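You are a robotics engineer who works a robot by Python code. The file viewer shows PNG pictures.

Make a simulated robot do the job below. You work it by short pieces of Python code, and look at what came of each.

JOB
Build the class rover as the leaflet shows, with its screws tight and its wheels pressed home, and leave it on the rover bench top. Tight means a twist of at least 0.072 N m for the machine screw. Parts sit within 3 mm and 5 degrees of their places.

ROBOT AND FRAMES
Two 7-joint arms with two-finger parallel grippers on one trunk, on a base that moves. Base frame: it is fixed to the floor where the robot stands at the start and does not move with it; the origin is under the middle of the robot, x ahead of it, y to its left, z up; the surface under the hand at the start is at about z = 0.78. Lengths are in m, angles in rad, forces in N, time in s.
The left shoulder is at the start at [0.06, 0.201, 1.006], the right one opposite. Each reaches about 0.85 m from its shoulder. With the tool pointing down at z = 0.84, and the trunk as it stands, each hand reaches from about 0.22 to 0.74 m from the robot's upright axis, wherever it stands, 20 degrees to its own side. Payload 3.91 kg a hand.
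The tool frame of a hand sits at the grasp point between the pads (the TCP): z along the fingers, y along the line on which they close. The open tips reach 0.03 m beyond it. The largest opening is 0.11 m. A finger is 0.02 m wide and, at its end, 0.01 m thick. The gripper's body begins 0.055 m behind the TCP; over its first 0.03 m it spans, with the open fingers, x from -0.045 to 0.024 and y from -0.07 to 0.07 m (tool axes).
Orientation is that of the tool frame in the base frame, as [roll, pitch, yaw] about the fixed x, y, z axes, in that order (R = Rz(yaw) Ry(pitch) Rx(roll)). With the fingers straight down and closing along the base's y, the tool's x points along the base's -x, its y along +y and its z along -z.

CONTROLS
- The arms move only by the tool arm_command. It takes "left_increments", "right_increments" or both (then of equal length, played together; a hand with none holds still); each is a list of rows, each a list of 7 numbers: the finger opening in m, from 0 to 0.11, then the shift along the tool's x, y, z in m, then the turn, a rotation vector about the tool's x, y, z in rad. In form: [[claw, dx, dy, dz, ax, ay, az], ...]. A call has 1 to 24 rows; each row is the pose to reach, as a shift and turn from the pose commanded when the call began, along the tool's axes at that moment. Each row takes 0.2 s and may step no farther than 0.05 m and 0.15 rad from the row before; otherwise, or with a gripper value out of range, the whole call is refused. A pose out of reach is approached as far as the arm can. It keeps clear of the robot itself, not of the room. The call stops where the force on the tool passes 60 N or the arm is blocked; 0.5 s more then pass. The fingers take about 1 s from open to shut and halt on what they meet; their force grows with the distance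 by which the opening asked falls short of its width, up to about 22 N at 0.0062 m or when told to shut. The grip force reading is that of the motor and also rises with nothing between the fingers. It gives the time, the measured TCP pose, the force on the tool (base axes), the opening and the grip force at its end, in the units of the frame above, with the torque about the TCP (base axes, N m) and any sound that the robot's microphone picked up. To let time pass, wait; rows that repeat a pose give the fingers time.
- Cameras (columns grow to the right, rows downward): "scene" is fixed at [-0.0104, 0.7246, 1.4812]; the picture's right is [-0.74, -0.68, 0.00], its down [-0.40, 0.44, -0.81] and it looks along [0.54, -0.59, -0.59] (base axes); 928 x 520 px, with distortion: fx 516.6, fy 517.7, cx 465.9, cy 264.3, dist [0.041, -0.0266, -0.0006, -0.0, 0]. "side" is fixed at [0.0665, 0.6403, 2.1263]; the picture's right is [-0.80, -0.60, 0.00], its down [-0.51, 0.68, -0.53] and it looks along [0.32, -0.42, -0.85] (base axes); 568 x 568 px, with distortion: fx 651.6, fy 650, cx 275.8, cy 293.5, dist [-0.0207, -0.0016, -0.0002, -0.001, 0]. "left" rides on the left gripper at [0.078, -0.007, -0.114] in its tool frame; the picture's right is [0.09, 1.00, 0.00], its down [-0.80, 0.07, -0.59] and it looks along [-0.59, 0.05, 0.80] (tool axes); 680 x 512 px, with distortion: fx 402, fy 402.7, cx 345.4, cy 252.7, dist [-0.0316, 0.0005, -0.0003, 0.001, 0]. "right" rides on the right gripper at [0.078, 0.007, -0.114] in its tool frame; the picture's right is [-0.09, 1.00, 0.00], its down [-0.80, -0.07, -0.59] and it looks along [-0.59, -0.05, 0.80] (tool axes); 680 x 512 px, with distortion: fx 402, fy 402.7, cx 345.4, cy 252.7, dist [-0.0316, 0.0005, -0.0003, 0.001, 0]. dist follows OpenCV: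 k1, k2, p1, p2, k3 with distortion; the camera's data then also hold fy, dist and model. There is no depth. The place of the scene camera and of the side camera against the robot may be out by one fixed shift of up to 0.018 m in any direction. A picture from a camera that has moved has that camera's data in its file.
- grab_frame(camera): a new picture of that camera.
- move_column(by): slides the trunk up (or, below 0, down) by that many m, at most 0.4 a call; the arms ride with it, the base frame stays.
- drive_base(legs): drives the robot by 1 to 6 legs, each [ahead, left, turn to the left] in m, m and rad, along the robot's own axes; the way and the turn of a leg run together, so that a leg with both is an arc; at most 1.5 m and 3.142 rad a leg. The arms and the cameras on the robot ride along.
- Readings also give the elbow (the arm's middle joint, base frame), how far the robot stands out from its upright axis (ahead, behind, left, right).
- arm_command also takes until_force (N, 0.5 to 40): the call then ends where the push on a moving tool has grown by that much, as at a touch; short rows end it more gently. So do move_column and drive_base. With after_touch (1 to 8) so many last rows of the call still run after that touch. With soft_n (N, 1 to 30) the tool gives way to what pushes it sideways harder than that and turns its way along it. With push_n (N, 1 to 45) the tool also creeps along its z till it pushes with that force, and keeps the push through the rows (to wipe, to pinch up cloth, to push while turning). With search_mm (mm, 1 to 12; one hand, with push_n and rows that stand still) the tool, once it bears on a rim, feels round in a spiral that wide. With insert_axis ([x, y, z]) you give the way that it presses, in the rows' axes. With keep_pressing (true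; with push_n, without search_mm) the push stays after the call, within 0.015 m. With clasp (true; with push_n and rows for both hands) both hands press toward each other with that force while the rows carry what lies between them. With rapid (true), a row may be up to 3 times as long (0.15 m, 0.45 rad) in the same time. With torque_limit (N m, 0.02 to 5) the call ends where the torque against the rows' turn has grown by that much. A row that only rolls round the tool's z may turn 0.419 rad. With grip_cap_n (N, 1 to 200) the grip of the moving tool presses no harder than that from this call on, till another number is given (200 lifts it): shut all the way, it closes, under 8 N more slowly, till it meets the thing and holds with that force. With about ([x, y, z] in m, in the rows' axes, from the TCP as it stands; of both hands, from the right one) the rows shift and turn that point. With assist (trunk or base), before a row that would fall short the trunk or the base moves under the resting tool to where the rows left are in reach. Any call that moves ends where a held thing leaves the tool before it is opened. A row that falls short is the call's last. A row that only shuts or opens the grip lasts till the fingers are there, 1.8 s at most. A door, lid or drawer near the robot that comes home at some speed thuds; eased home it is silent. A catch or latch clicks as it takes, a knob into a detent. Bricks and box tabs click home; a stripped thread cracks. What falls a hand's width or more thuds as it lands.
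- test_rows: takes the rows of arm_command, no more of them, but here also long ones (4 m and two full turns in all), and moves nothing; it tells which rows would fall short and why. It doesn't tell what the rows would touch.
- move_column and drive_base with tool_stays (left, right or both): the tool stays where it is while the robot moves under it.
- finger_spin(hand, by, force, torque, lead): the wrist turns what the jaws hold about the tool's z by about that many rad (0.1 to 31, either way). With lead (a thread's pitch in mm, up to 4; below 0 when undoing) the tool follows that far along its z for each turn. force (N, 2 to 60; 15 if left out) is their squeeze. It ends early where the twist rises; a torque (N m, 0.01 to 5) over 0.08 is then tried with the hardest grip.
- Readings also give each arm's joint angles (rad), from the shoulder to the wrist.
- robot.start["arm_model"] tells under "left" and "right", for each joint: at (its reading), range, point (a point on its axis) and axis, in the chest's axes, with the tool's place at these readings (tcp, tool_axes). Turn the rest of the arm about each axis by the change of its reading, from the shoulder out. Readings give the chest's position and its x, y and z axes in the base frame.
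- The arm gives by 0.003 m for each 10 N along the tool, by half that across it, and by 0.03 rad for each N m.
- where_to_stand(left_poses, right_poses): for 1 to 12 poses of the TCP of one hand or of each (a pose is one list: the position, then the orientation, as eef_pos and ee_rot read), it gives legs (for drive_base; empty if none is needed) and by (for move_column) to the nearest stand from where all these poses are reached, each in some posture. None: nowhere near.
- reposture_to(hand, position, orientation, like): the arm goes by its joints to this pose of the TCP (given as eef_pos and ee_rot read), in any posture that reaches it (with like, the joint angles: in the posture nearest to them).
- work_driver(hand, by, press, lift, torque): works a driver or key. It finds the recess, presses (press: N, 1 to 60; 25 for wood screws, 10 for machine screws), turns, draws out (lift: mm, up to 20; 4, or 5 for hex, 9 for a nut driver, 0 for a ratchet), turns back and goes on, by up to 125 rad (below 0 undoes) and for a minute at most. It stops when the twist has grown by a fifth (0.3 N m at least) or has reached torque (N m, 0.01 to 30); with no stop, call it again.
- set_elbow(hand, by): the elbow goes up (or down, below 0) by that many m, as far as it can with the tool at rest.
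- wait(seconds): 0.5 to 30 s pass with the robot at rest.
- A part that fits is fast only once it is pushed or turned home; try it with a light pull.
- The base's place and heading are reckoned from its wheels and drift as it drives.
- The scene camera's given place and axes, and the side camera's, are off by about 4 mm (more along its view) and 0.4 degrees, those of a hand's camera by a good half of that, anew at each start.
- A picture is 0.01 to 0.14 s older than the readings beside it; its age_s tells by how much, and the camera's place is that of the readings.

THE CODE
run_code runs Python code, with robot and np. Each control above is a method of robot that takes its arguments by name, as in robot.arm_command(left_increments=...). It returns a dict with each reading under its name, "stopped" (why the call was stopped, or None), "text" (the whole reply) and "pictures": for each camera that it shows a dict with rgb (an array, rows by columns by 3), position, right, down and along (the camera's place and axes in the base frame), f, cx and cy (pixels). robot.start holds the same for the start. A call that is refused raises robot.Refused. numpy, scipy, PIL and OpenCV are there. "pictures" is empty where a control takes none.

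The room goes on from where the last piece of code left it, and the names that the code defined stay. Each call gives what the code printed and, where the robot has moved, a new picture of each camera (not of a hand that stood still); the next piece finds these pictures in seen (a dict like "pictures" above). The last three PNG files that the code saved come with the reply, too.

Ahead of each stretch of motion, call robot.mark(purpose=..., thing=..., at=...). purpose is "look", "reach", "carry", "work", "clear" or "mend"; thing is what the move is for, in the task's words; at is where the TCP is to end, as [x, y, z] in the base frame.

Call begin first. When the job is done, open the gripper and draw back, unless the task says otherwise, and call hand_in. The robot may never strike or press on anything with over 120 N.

Request:
begin()

```text
The code runs in /workdir/runs/start0.
t: 0.0
left_eef_pos: [0.491, 0.1526, 1.0537]
left_ee_rot: [3.141, -0.002, -3.141]
left_contact_force: [0.1, 0.1, -1.0]
left_moment: [0.03, 0.01, 0.03]
left_grip_width: 0.11
left_finger_force: 0.1
left_joint angles: [-0.3, 0.454, 0.002, 1.384, -0.339, 1.419, 0.374]
left_elbow: [0.2032, 0.2619, 1.3072]
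right_eef_pos: [0.4588, -0.1902, 1.0728]
right_ee_rot: [3.141, -0.001, 3.14]
right_contact_force: [-0.3, 0.8, -0.5]
right_moment: [0.0, 0.0, 0.05]
right_grip_width: 0.11
right_finger_force: 0.1
right_joint angles: [-0.087, 0.323, 0.225, 1.475, -0.407, 1.47, 0.372]
right_elbow: [0.1677, -0.302, 1.3103]
trunk travel left (down, up): [-0.45, 0.14]
robot x, y, heading: [0.0035, 0.0, -0.003]
stands out: [0.54, 0.287, 0.335, 0.376]
chest position: [0.0027, -0.0004, 1.0052]
chest axes: [[1.0, 0.0, -0.0019], [0.0, 1.0, 0.0001], [0.0019, -0.0001, 1.0]]
at 0 s; pictures: scene, right, left, side
```

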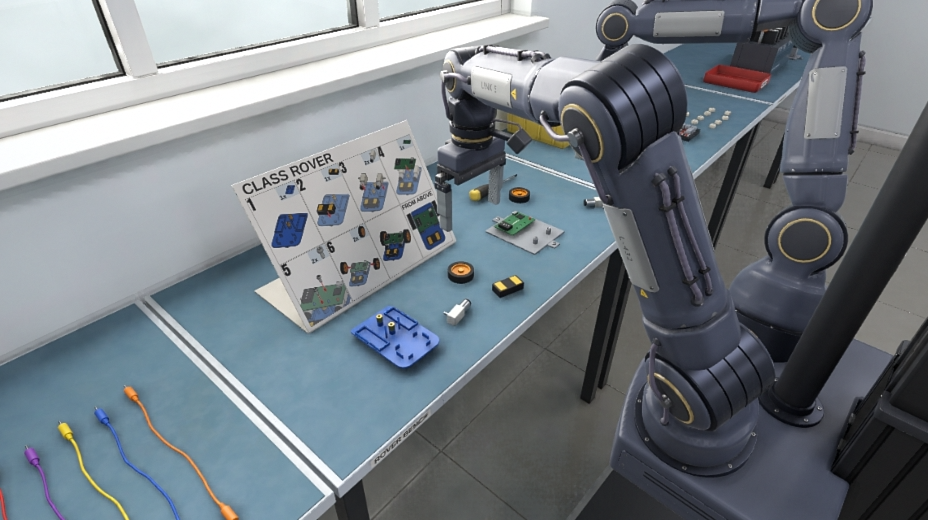

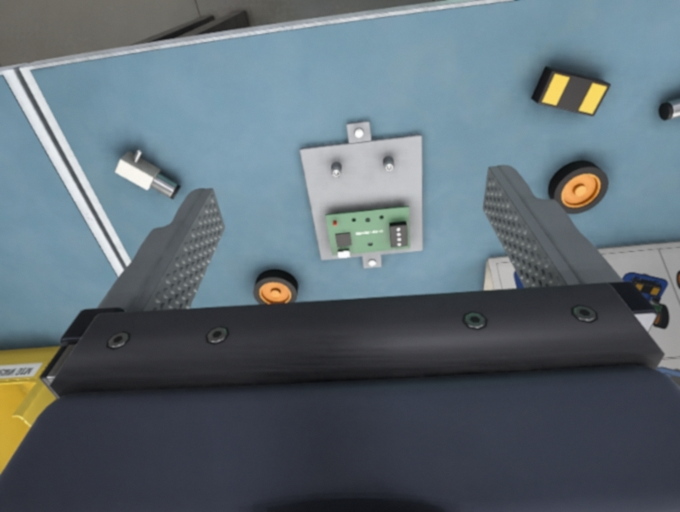

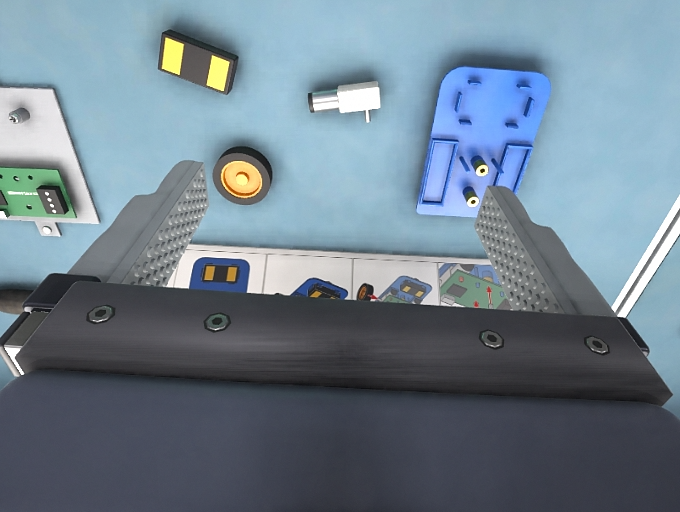

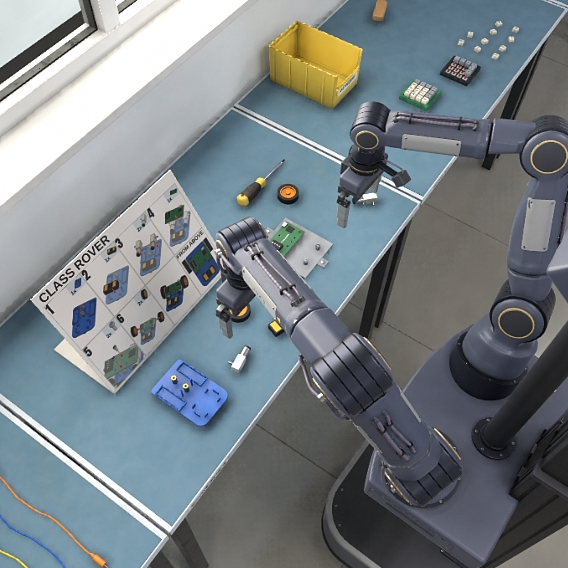

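```python
import cv2, numpy as np
from PIL import Image
print(robot.start.keys())
S=robot.start['pictures']
for k,v in S.items():
    print(k,{a:(b if a!='rgb' else b.shape) for a,b in v.items()})
def crop(p,box,s,name,interp=cv2.INTER_CUBIC):
    im=p['rgb'] if isinstance(p,dict) else p
    x0,y0,x1,y1=box
    c=cv2.resize(im[y0:y1,x0:x1],None,fx=s,fy=s,interpolation=interp)
    Image.fromarray(c).save(name)
crop(S['scene'],(220,110,470,340),5,'a.png')
crop(S['side'],(20,160,240,400),5,'b.png')
print(robot.start['arm_model'])
```

```text
dict_keys(['stopped', 'text', 't', 'left_eef_pos', 'left_ee_rot', 'left_contact_force', 'left_moment', 'left_grip_width', 'left_finger_force', 'left_joint angles', 'left_elbow', 'right_eef_pos', 'right_ee_rot', 'right_contact_force', 'right_moment', 'right_grip_width', 'right_finger_force', 'right_joint angles', 'right_elbow', 'trunk travel left (down, up)', 'robot x, y, heading', 'stands out', 'chest position', 'chest axes', 'pictures', 'arm_model'])
scene {'position': array([-0.0104,  0.7246,  1.4812]), 'right': array([-0.7368, -0.6761,  0.    ]), 'down': array([-0.4007,  0.4367, -0.8055]), 'along': array([ 0.5446, -0.5935, -0.5926]), 'f': 516.6, 'cx': 465.9, 'cy': 264.3, 'fy': 517.7, 'dist': array([ 0.041 , -0.0266, -0.0006, -0.    ,  0.    ]), 'model': 'radial', 'age_s': 0.017, 'rgb': (520, 928, 3)}
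right {'position': array([ 0.3822, -0.183 ,  1.187 ]), 'right': array([ 8.95e-02,  9.96e-01, -9.00e-04]), 'down': array([ 0.8019, -0.0715,  0.5932]), 'along': array([ 0.5908, -0.0538, -0.8051]), 'f': 402.0, 'cx': 345.4, 'cy': 252.7, 'fy': 402.7, 'dist': array([-0.0316,  0.0005, -0.0003,  0.001 ,  0.    ]), 'model': 'radial', 'age_s': 0.017, 'rgb': (512, 680, 3)}
left {'position': array([0.4135, 0.1448, 1.1684]), 'right': array([-8.710e-02,  9.962e-01,  8.000e-04]), 'down': array([0.8022, 0.0697, 0.593 ]), 'along': array([ 0.5907,  0.0523, -0.8052]), 'f': 402.0, 'cx': 345.4, 'cy': 252.7, 'fy': 402.7, 'dist': array([-0.0316,  0.0005, -0.0003,  0.001 ,  0.    ]), 'model': 'radial', 'age_s': 0.024, 'rgb': (512, 680, 3)}
side {'position': array([0.0665, 0.6403, 2.1263]), 'right': array([-0.798 , -0.6026,  0.    ]), 'down': array([-0.5114,  0.6772, -0.5291]), 'along': array([ 0.3188, -0.4222, -0.8486]), 'f': 651.6, 'cx': 275.8, 'cy': 293.5, 'fy': 650.0, 'dist': array([-0.0207, -0.0016, -0.0002, -0.001 ,  0.    ]), 'model': 'radial', 'age_s': 0.022, 'rgb': (568, 568, 3)}
{'left': {'at': [-0.30002, 0.45379, 0.00209, 1.38422, -0.33877, 1.41948, 0.37298], 'range': [[-2.25147, 2.25147], [-1.46608, 2.05949], [-2.56563, 2.56563], [0.03491, 2.6529], [-2.86234, 2.86234], [-2.00713, 2.00713], [-3.00197, 3.00197]], 'point': [[0.0584, 0.1463, -0.1509], [0.0581, 0.2015, 0.0003], [0.1004, 0.2205, 0.0905], [0.1991, 0.2646, 0.301], [0.291, 0.2286, 0.2862], [0.4865, 0.1522, 0.2549], [0.4867, 0.1522, 0.1849]], 'axis': [[-0.0018, 0.343, 0.9393], [0.2962, 0.8974, -0.3271], [-0.4171, -0.1866, -0.8895], [0.298, 0.8965, -0.3278], [-0.9211, 0.3602, 0.1477], [0.3644, 0.9313, 0.001], [-0.0032, 0.0002, 1.0]], 'slides': [False, False, False, False, False, False, False], 'tcp': [0.4871, 0.1522, 0.0499], 'tool_axes':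 [[-1.0, 0.0, -0.0032], [0.0, 1.0, -0.0002], [0.0032, -0.0002, -1.0]]}, 'right': {'at': [-0.08744, 0.32358, 0.22585, 1.47533, -0.40649, 1.46939, 0.37193], 'range': [[-2.25147, 2.25147], [-1.46608, 2.05949], [-2.56563, 2.56563], [0.03491, 2.6529], [-2.86234, 2.86234], [-2.00713, 2.00713], [-3.00197, 3.00197]], 'point': [[0.0584, -0.1461, -0.1508], [0.0581, -0.2013, 0.0004], [0.09, -0.2316, 0.0917], [0.1646, -0.3023, 0.3048], [0.2571, -0.2662, 0.295], [0.4539, -0.1896, 0.2741], [0.454, -0.1896, 0.2041]], 'axis': [[0.0018, 0.3428, -0.9394], [-0.088, 0.9358, 0.3413], [0.315, -0.2989, 0.9008], [-0.2974, 0.8703, 0.3927], [0.9272, 0.3613, -0.0986], [-0.3632, 0.9317, -0.0008], [0.0027, 0.0002, -1.0]], 'slides': [False, False, False, False, False, False, False], 'tcp': [0.4544, -0.1895, 0.0691], 'tool_axes': [[-1.0, 0.0003, -0.0027], [0.0003, 1.0, 0.0002], [0.0027, 0.0002, -1.0]]}}
at 0 s; pictures: a.png, b.png
```

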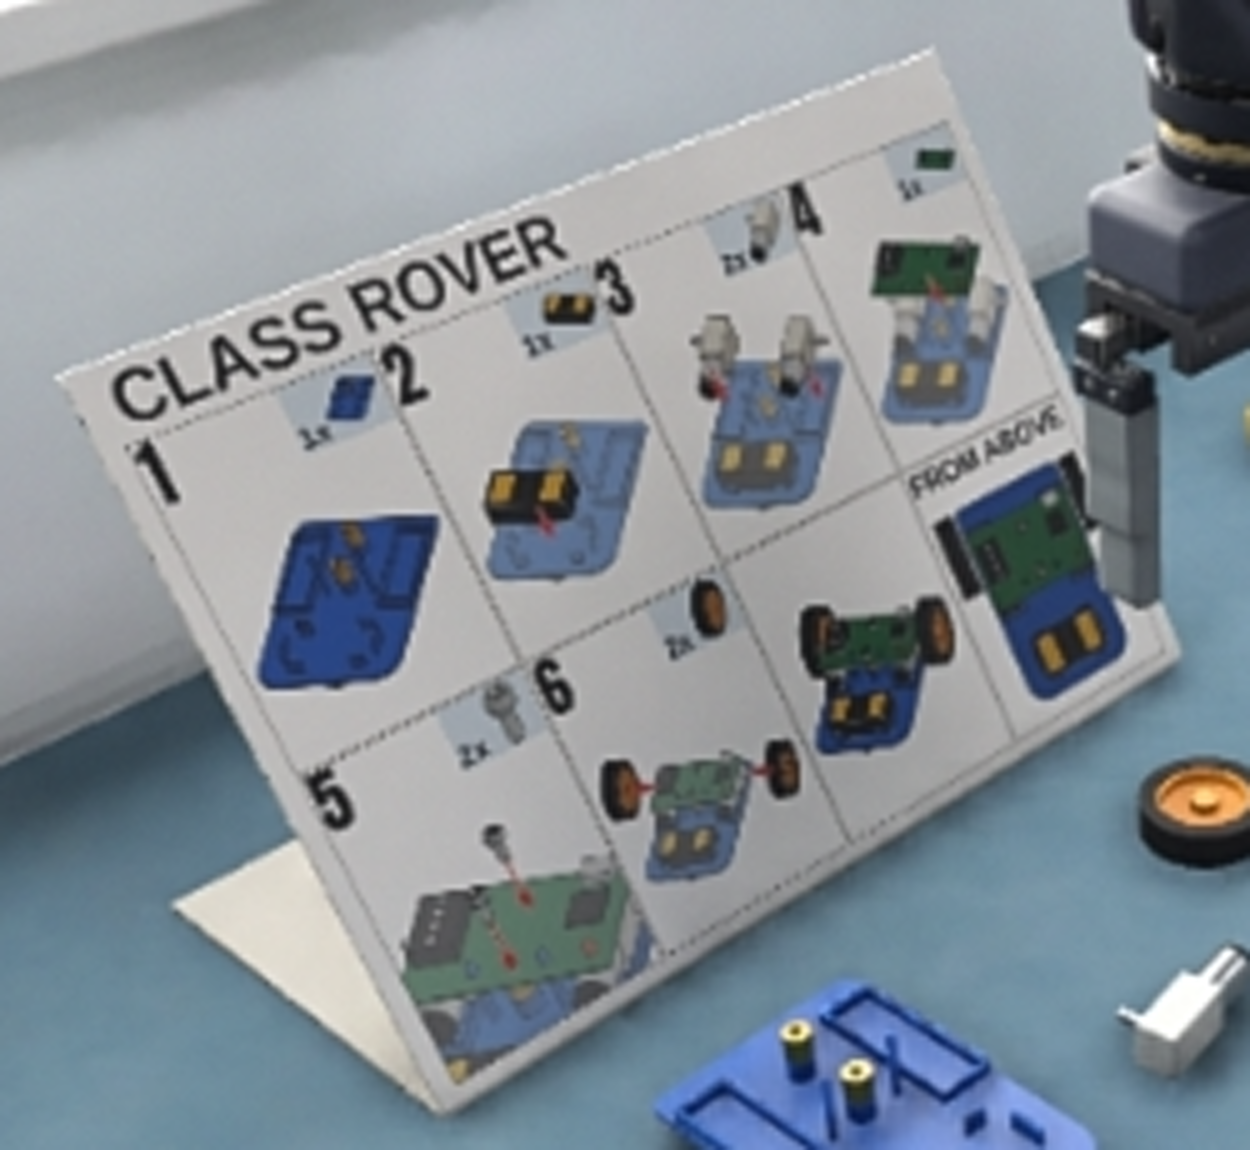

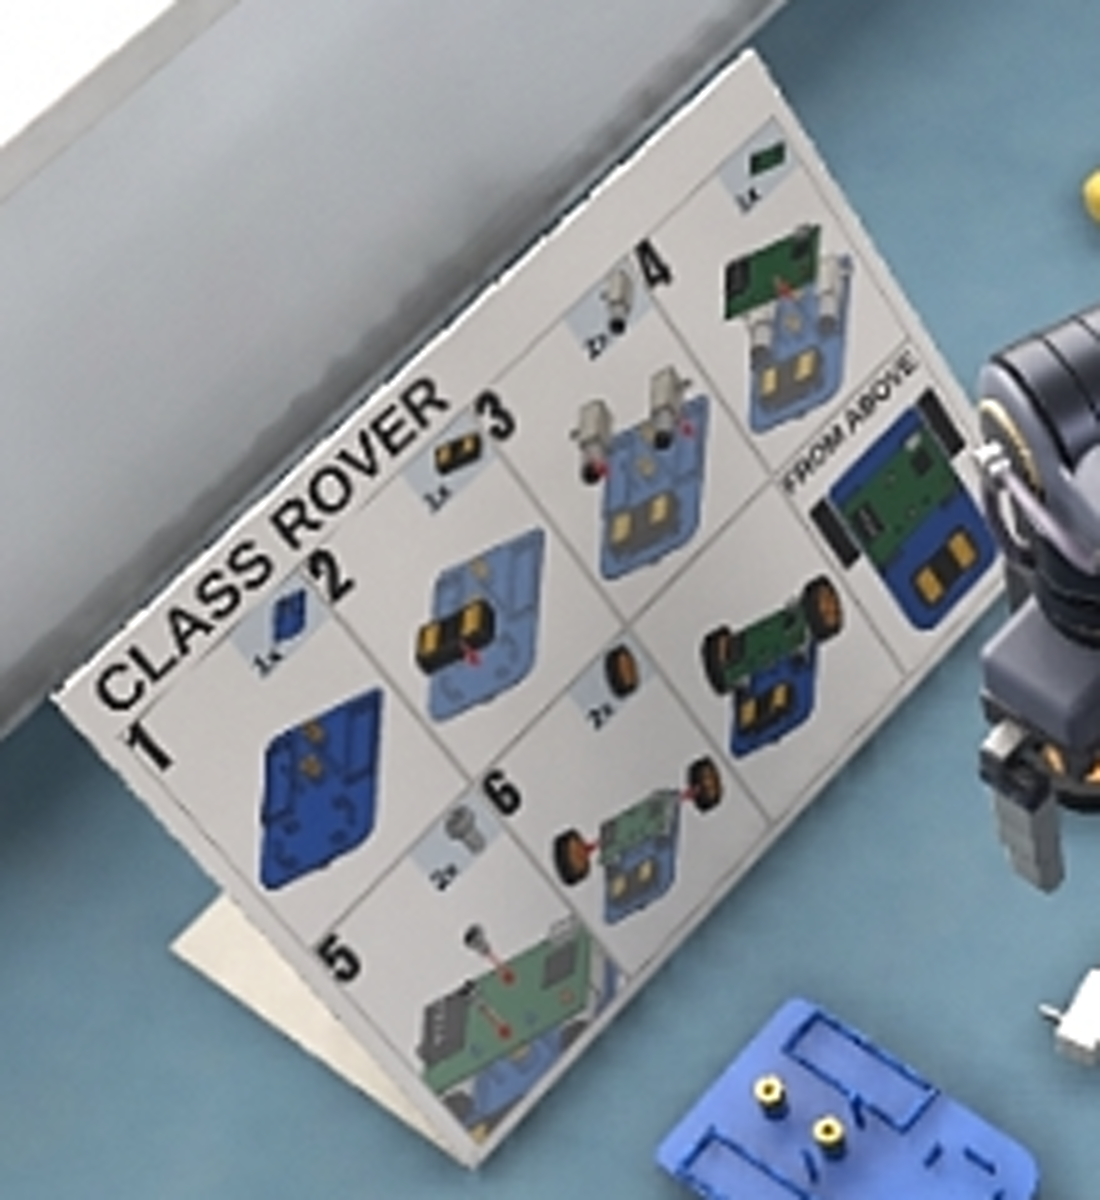

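```python
def avg(cam,n=6):
    ps=[robot.grab_frame(camera=cam) for _ in range(n)]
    ps=[p['pictures'][cam] for p in ps]
    p=dict(ps[-1]); p['rgb']=np.mean([q['rgb'].astype(float) for q in ps],0).round().astype(np.uint8)
    return p
A={c:avg(c) for c in ['scene','side','left','right']}
crop(A['left'],(400,50,570,230),6,'a.png')
crop(A['left'],(140,10,400,220),4,'b.png')
crop(A['right'],(280,110,440,280),6,'c.png')
```

```text
at 0 s; pictures: a.png, b.png, c.png
```

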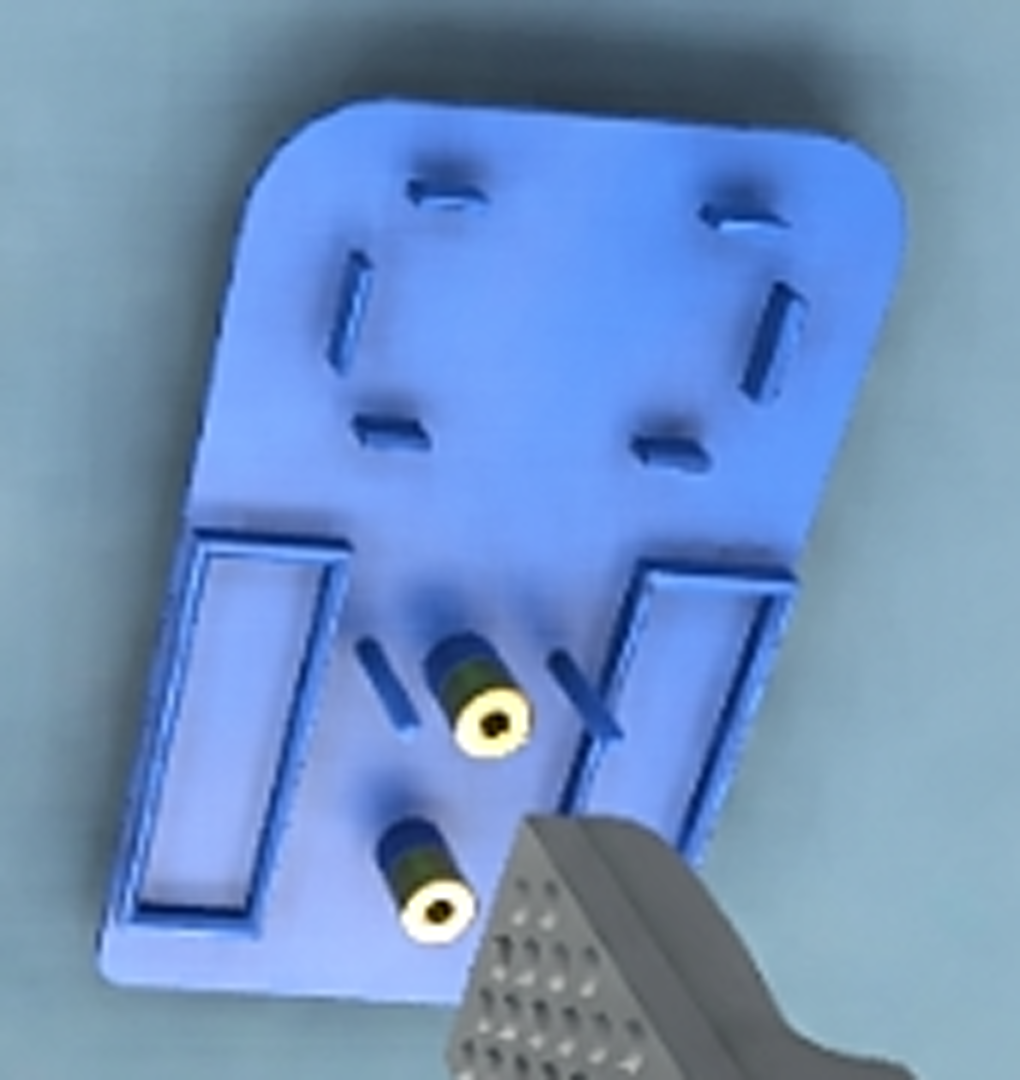

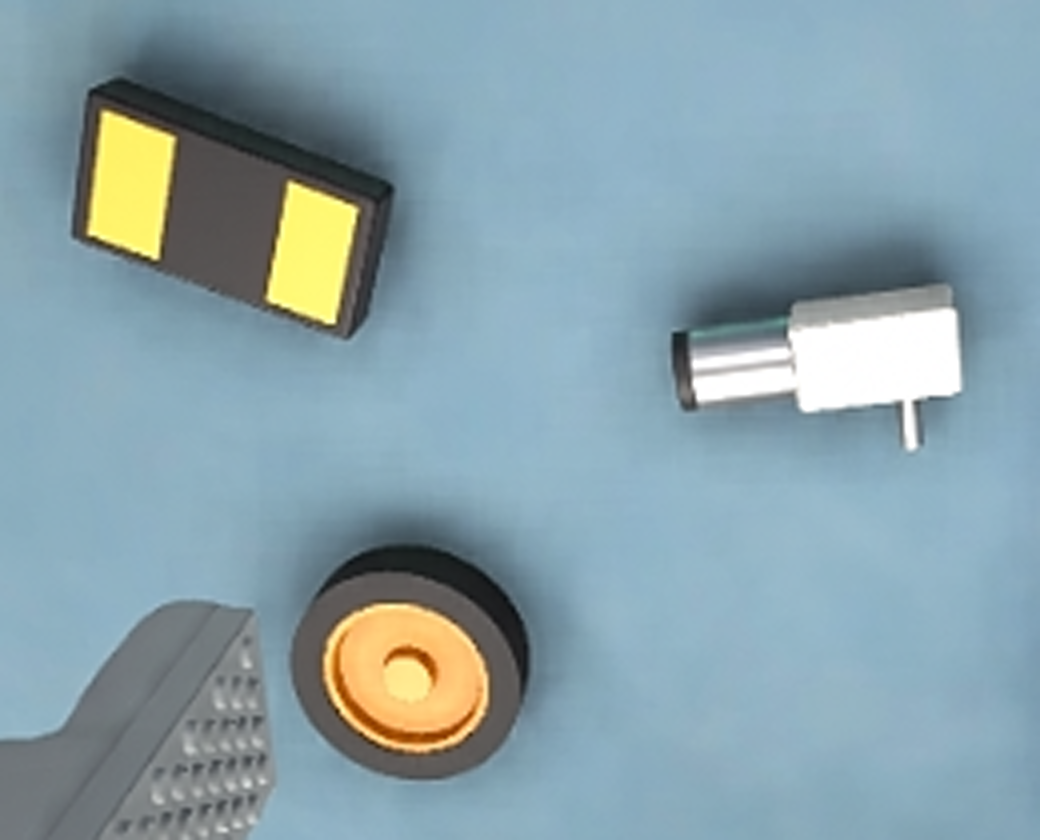

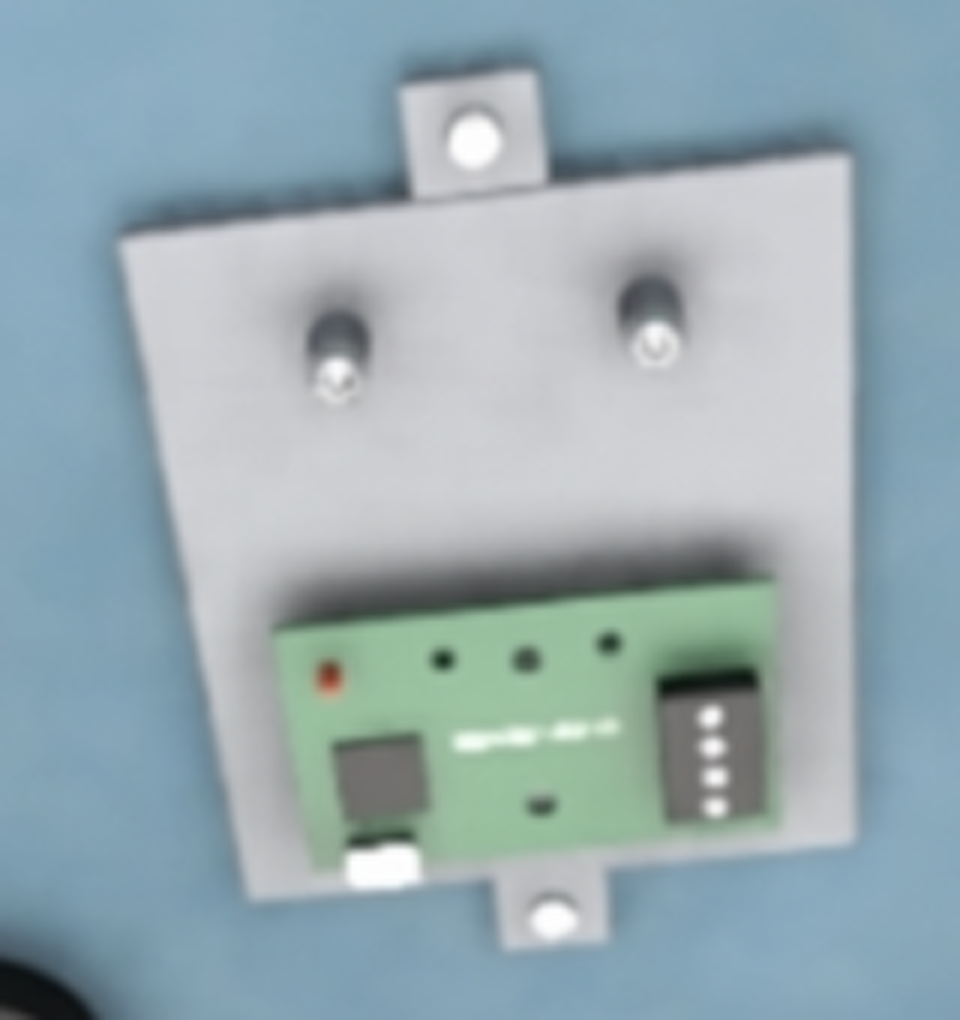

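```python
from scipy.spatial.transform import Rotation as Rot
def K(p): return np.array([[p['f'],0,p['cx']],[0,p['fy'],p['cy']],[0,0,1.]])
def Rc(p):
    M=np.array([p['right'],p['down'],p['along']],float)
    U,_,Vt=np.linalg.svd(M); return U@Vt
def proj(p,X):
    X=np.atleast_2d(np.array(X,float))
    Xc=(X-p['position'])@Rc(p).T
    uv,_=cv2.projectPoints(Xc.reshape(-1,1,3),np.zeros(3),np.zeros(3),K(p),np.array(p['dist'],float))
    return uv.reshape(-1,2)
def ray(p,uv):
    n=cv2.undistortPoints(np.array(uv,float).reshape(-1,1,2),K(p),np.array(p['dist'],float)).reshape(-1,2)
    d=np.c_[n,np.ones(len(n))]@Rc(p)
    return d/np.linalg.norm(d,axis=1)[:,None]
def onz(p,uv,z):
    d=ray(p,uv); t=(z-p['position'][2])/d[:,2]
    return (p['position']+d*t[:,None]).squeeze()
def tri(obs):
    Am=np.zeros((3,3));b=np.zeros(3);L=[]
    for p,uv in obs:
        d=ray(p,uv)[0];M=np.eye(3)-np.outer(d,d);Am+=M;b+=M@p['position'];L.append((M,p['position']))
    X=np.linalg.solve(Am,b)
    return X,[round(float(np.linalg.norm(M@(X-o)))*1000,2) for M,o in L]
def ortho(p,z,x0,x1,y0,y1,res,name=None,grid=0.01):
    # up = +x , right = -y
    xs=np.arange(x1,x0,-res); ys=np.arange(y1,y0,-res)
    Y,X=np.meshgrid(ys,xs)
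    P=np.c_[X.ravel(),Y.ravel(),np.full(X.size,z)]
    Xc=(P-p['position'])@Rc(p).T
    x=Xc[:,0]/Xc[:,2];y=Xc[:,1]/Xc[:,2];k1,k2,p1,p2,k3=p['dist'];r2=x*x+y*y
    f=1+k1*r2+k2*r2*r2
    u=(x*f+2*p1*x*y+p2*(r2+2*x*x))*p['f']+p['cx']; v=(y*f+p1*(r2+2*y*y)+2*p2*x*y)*p['fy']+p['cy']
    im=cv2.remap(p['rgb'],u.reshape(X.shape).astype(np.float32),v.reshape(X.shape).astype(np.float32),cv2.INTER_CUBIC)
    if grid:
        for gx in np.arange(np.ceil(x0/grid)*grid,x1,grid):
            r=int(round((x1-gx)/res)); cv2.line(im,(0,r),(10,r),(255,0,0),1); cv2.putText(im,'%.3f'%gx,(12,r+4),0,0.4,(255,0,0),1)
        for gy in np.arange(np.ceil(y0/grid)*grid,y1,grid):
            c=int(round((y1-gy)/res)); cv2.line(im,(c,0),(c,10),(255,0,0),1); cv2.putText(im,'%.2f'%gy,(c-15,22),0,0.4,(255,0,0),1)
        for gx in np.arange(np.ceil(x0/grid)*grid,x1,grid):
            for gy in np.arange(np.ceil(y0/grid)*grid,y1,grid):
                cv2.circle(im,(int(round((y1-gy)/res)),int(round((x1-gx)/res))),1,(255,0,0),-1)
    if name: Image.fromarray(im).save(name)
    return im
np.set_printoptions(precision=4,suppress=True)
ortho(A['scene'],0.78,0.3,0.95,-0.6,0.55,0.0008,'a.png',0.05)
ortho(A['side'],0.78,0.3,0.95,-0.6,0.55,0.0008,'b.png',0.05)
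a=ortho(A['left'],0.78,0.3,0.95,-0.6,0.55,0.0008,None,0.05)
b=ortho(A['right'],0.78,0.3,0.95,-0.6,0.55,0.0008,None,0.05)
a[:,750:]=b[:,750:]
Image.fromarray(a).save('c.png')
```

```text
at 0 s; pictures: a.png, b.png, c.png
```

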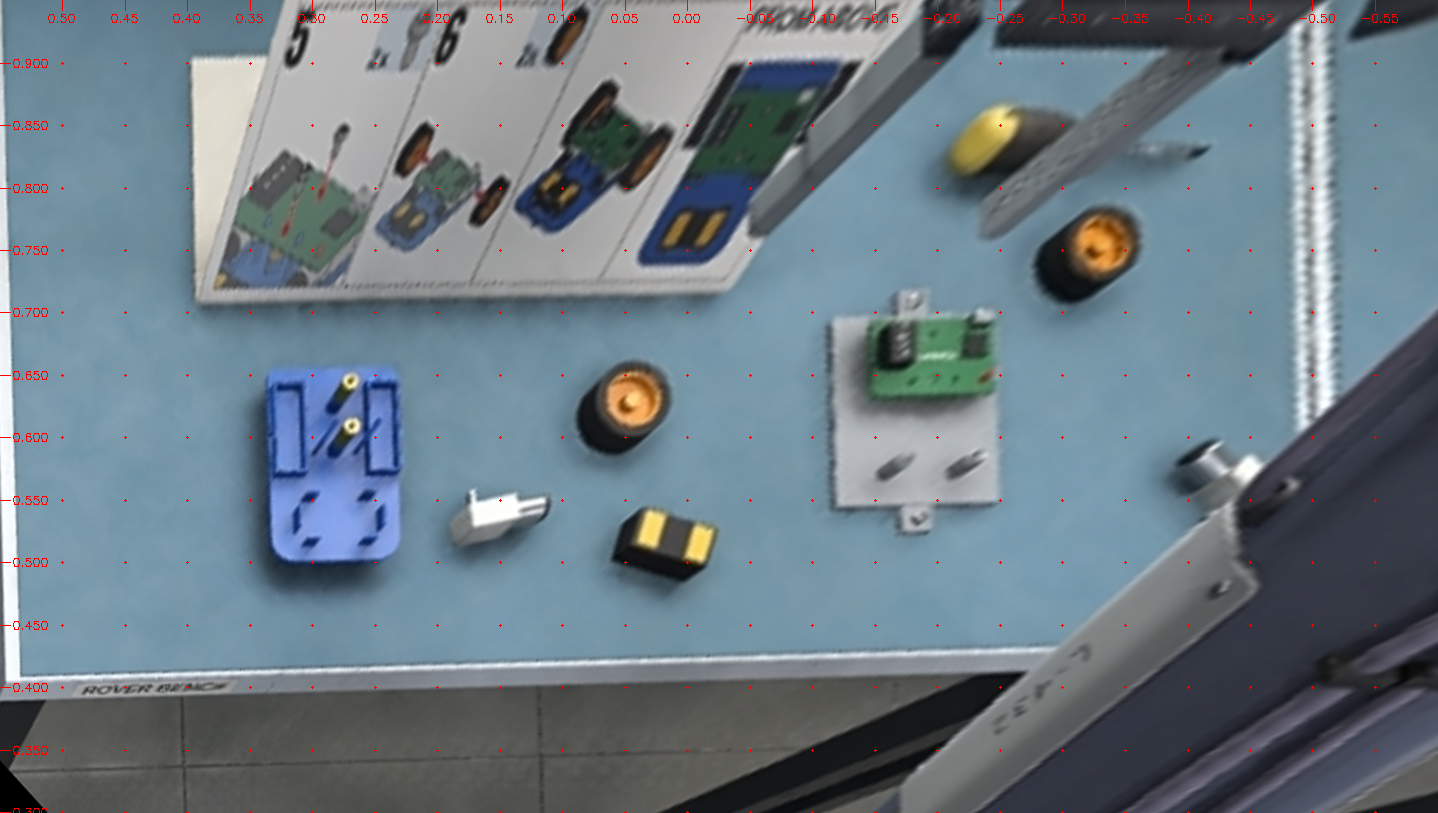

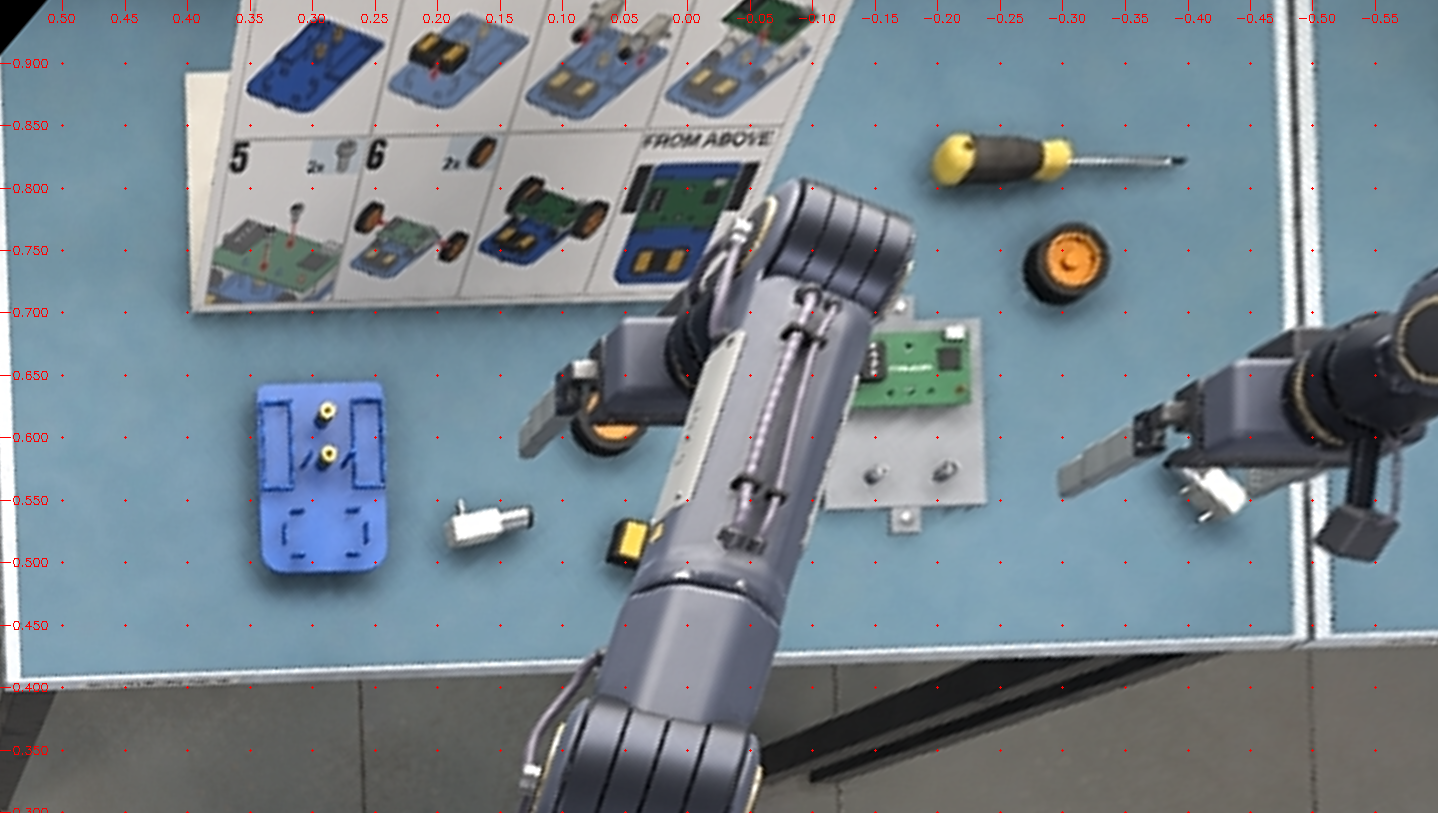

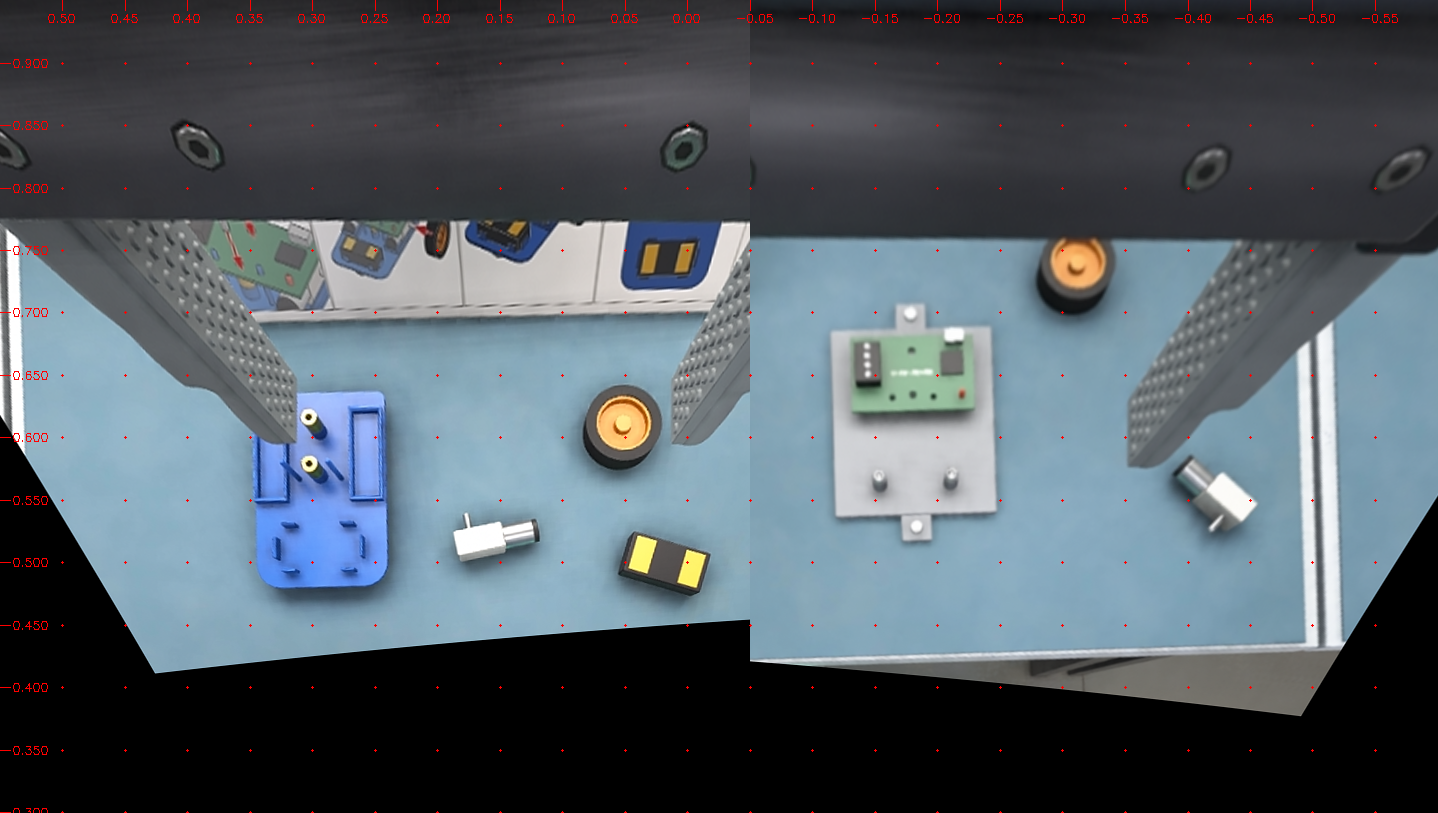

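```python
def rect(p,corners,W,H,name):
    n=cv2.undistortPoints(np.array(corners,float).reshape(-1,1,2),K(p),np.array(p['dist'],float),P=K(p)).reshape(-1,2)
    Hm=cv2.getPerspectiveTransform(np.float32([[0,0],[W,0],[W,H],[0,H]]),np.float32(n))
    U,V=np.meshgrid(np.arange(W),np.arange(H))
    q=np.c_[U.ravel(),V.ravel(),np.ones(U.size)]@Hm.T; q=q[:,:2]/q[:,2:]
    x=(q[:,0]-p['cx'])/p['f'];y=(q[:,1]-p['cy'])/p['fy'];k1,k2,p1,p2,k3=p['dist'];r2=x*x+y*y
    f=1+k1*r2+k2*r2*r2
    u=(x*f+2*p1*x*y+p2*(r2+2*x*x))*p['f']+p['cx']; v=(y*f+p1*(r2+2*y*y)+2*p2*x*y)*p['fy']+p['cy']
    im=cv2.remap(p['rgb'],u.reshape(U.shape).astype(np.float32),v.reshape(U.shape).astype(np.float32),cv2.INTER_LANCZOS4)
    Image.fromarray(im).save(name); return im
cs=[(220+57/5,110+376/5),(220+935/5,110+48/5),(220+1180/5,110+655/5),(220+443/5,110+1112/5)]
r1=rect(A['scene'],cs,1500,1060,'a.png')
crop(A['scene'],(340,170,620,380),5,'b.png')
crop(A['side'],(140,140,390,440),4,'c.png')
cd=[(20+52/5,160+695/5),(20+752/5,160+48/5),None,(20+474/5,160+1168/5)]
for i in [0,1,3]: print(tri([(A['scene'],cs[i]),(A['side'],cd[i])]))
```

```text
(array([0.8401, 0.4025, 1.0541]), [0.22, 0.22])
(array([ 0.8463, -0.0115,  1.0554]), [2.29, 2.29])
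(array([0.6924, 0.3991, 0.7953]), [0.22, 0.22])
at 0 s; pictures: a.png, b.png, c.png
```

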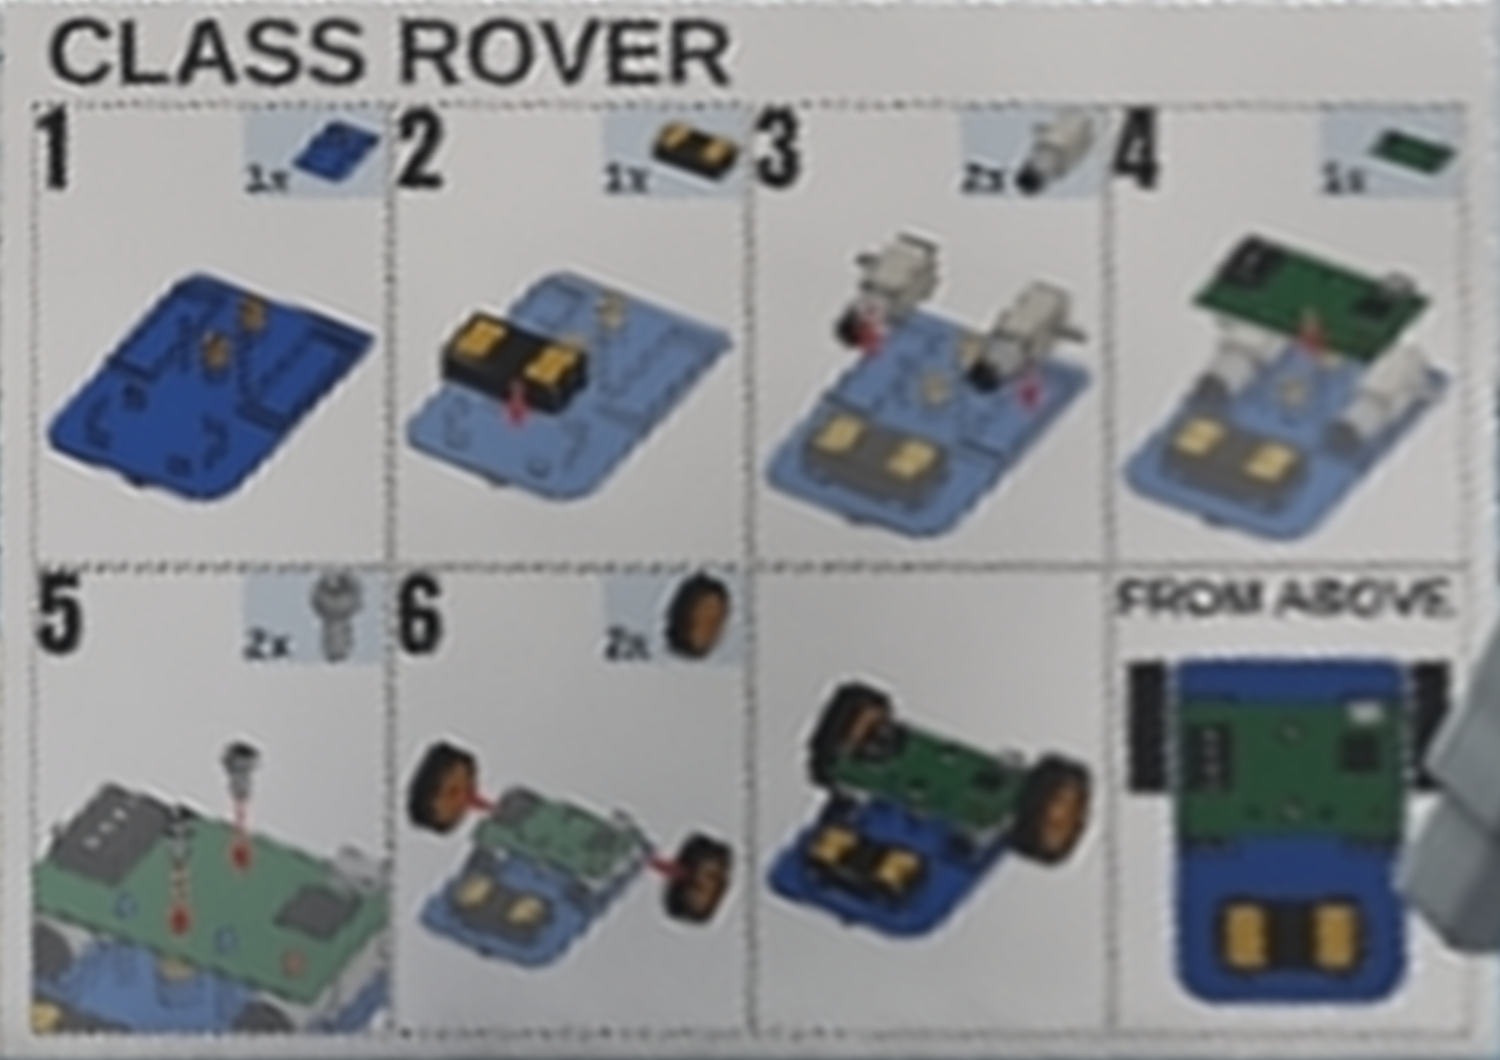

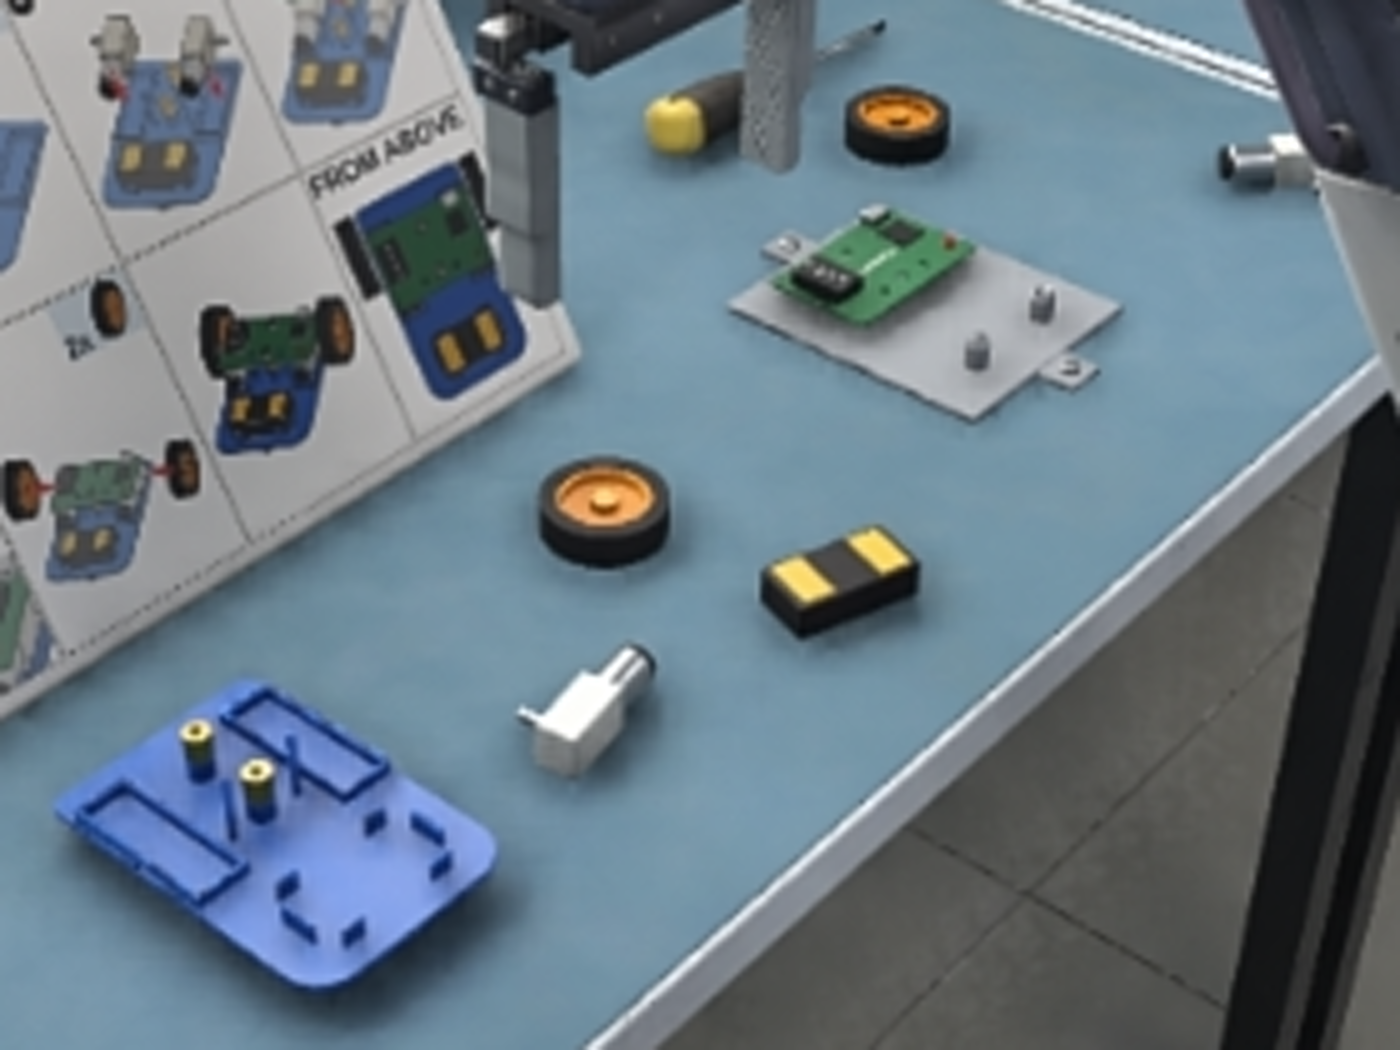

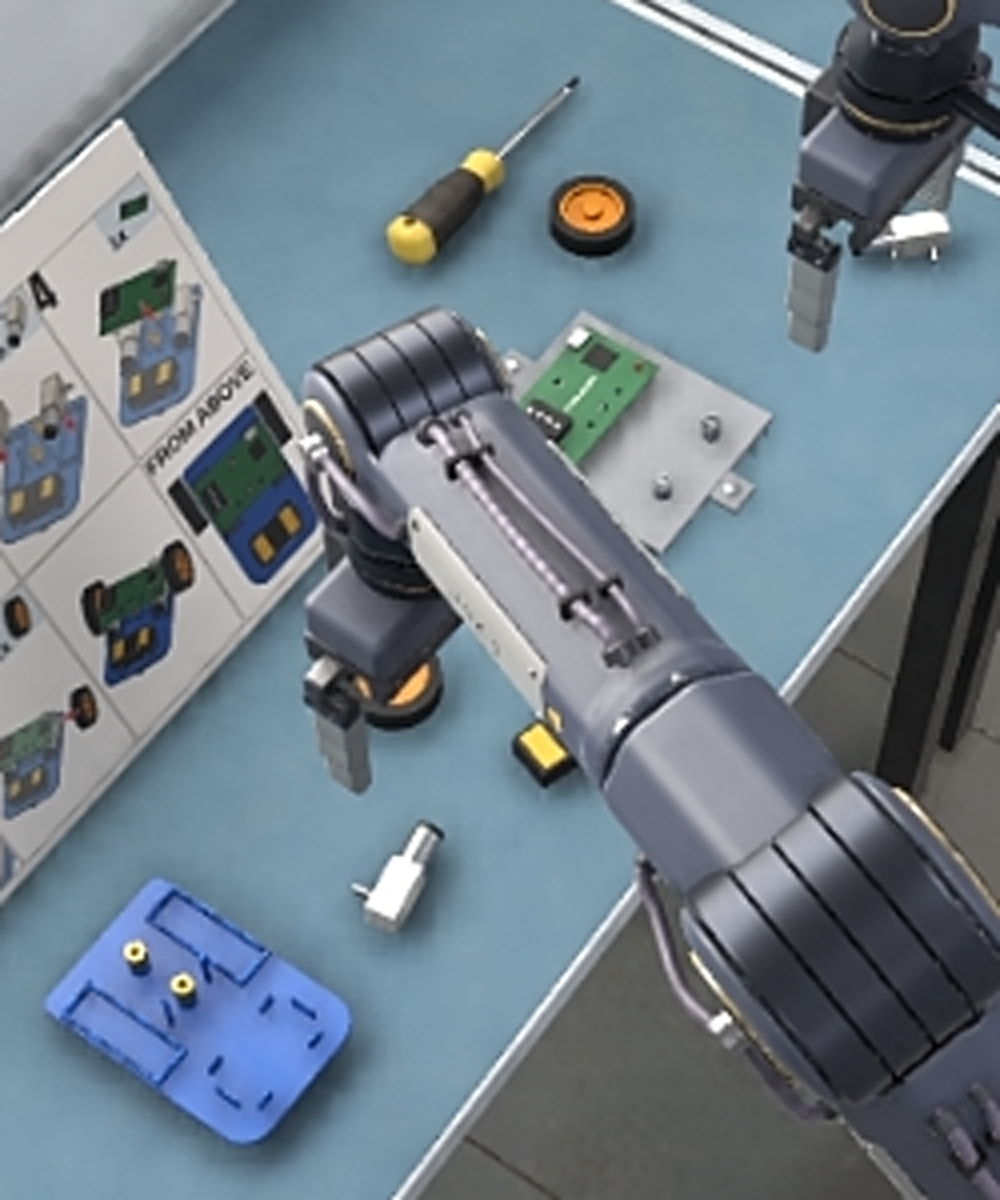

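```python
crop(A['right'],(100,135,195,210),12,'a.png')
crop(A['left'],(295,65,395,135),12,'b.png')
a=cv2.resize(A['scene']['rgb'][290:335,435:480],None,fx=14,fy=14,interpolation=cv2.INTER_LANCZOS4)
b=cv2.resize(A['side']['rgb'][335:380,217:262],None,fx=14,fy=14,interpolation=cv2.INTER_LANCZOS4)
c=cv2.resize(A['scene']['rgb'][180:225,572:617],None,fx=14,fy=14,interpolation=cv2.INTER_LANCZOS4)
d=cv2.resize(A['side']['rgb'][178:223,345:390],None,fx=14,fy=14,interpolation=cv2.INTER_LANCZOS4)
Image.fromarray(np.vstack([np.hstack([a,b]),np.hstack([c,d])])).save('c.png')
```

```text
at 0 s; pictures: a.png, b.png, c.png
```

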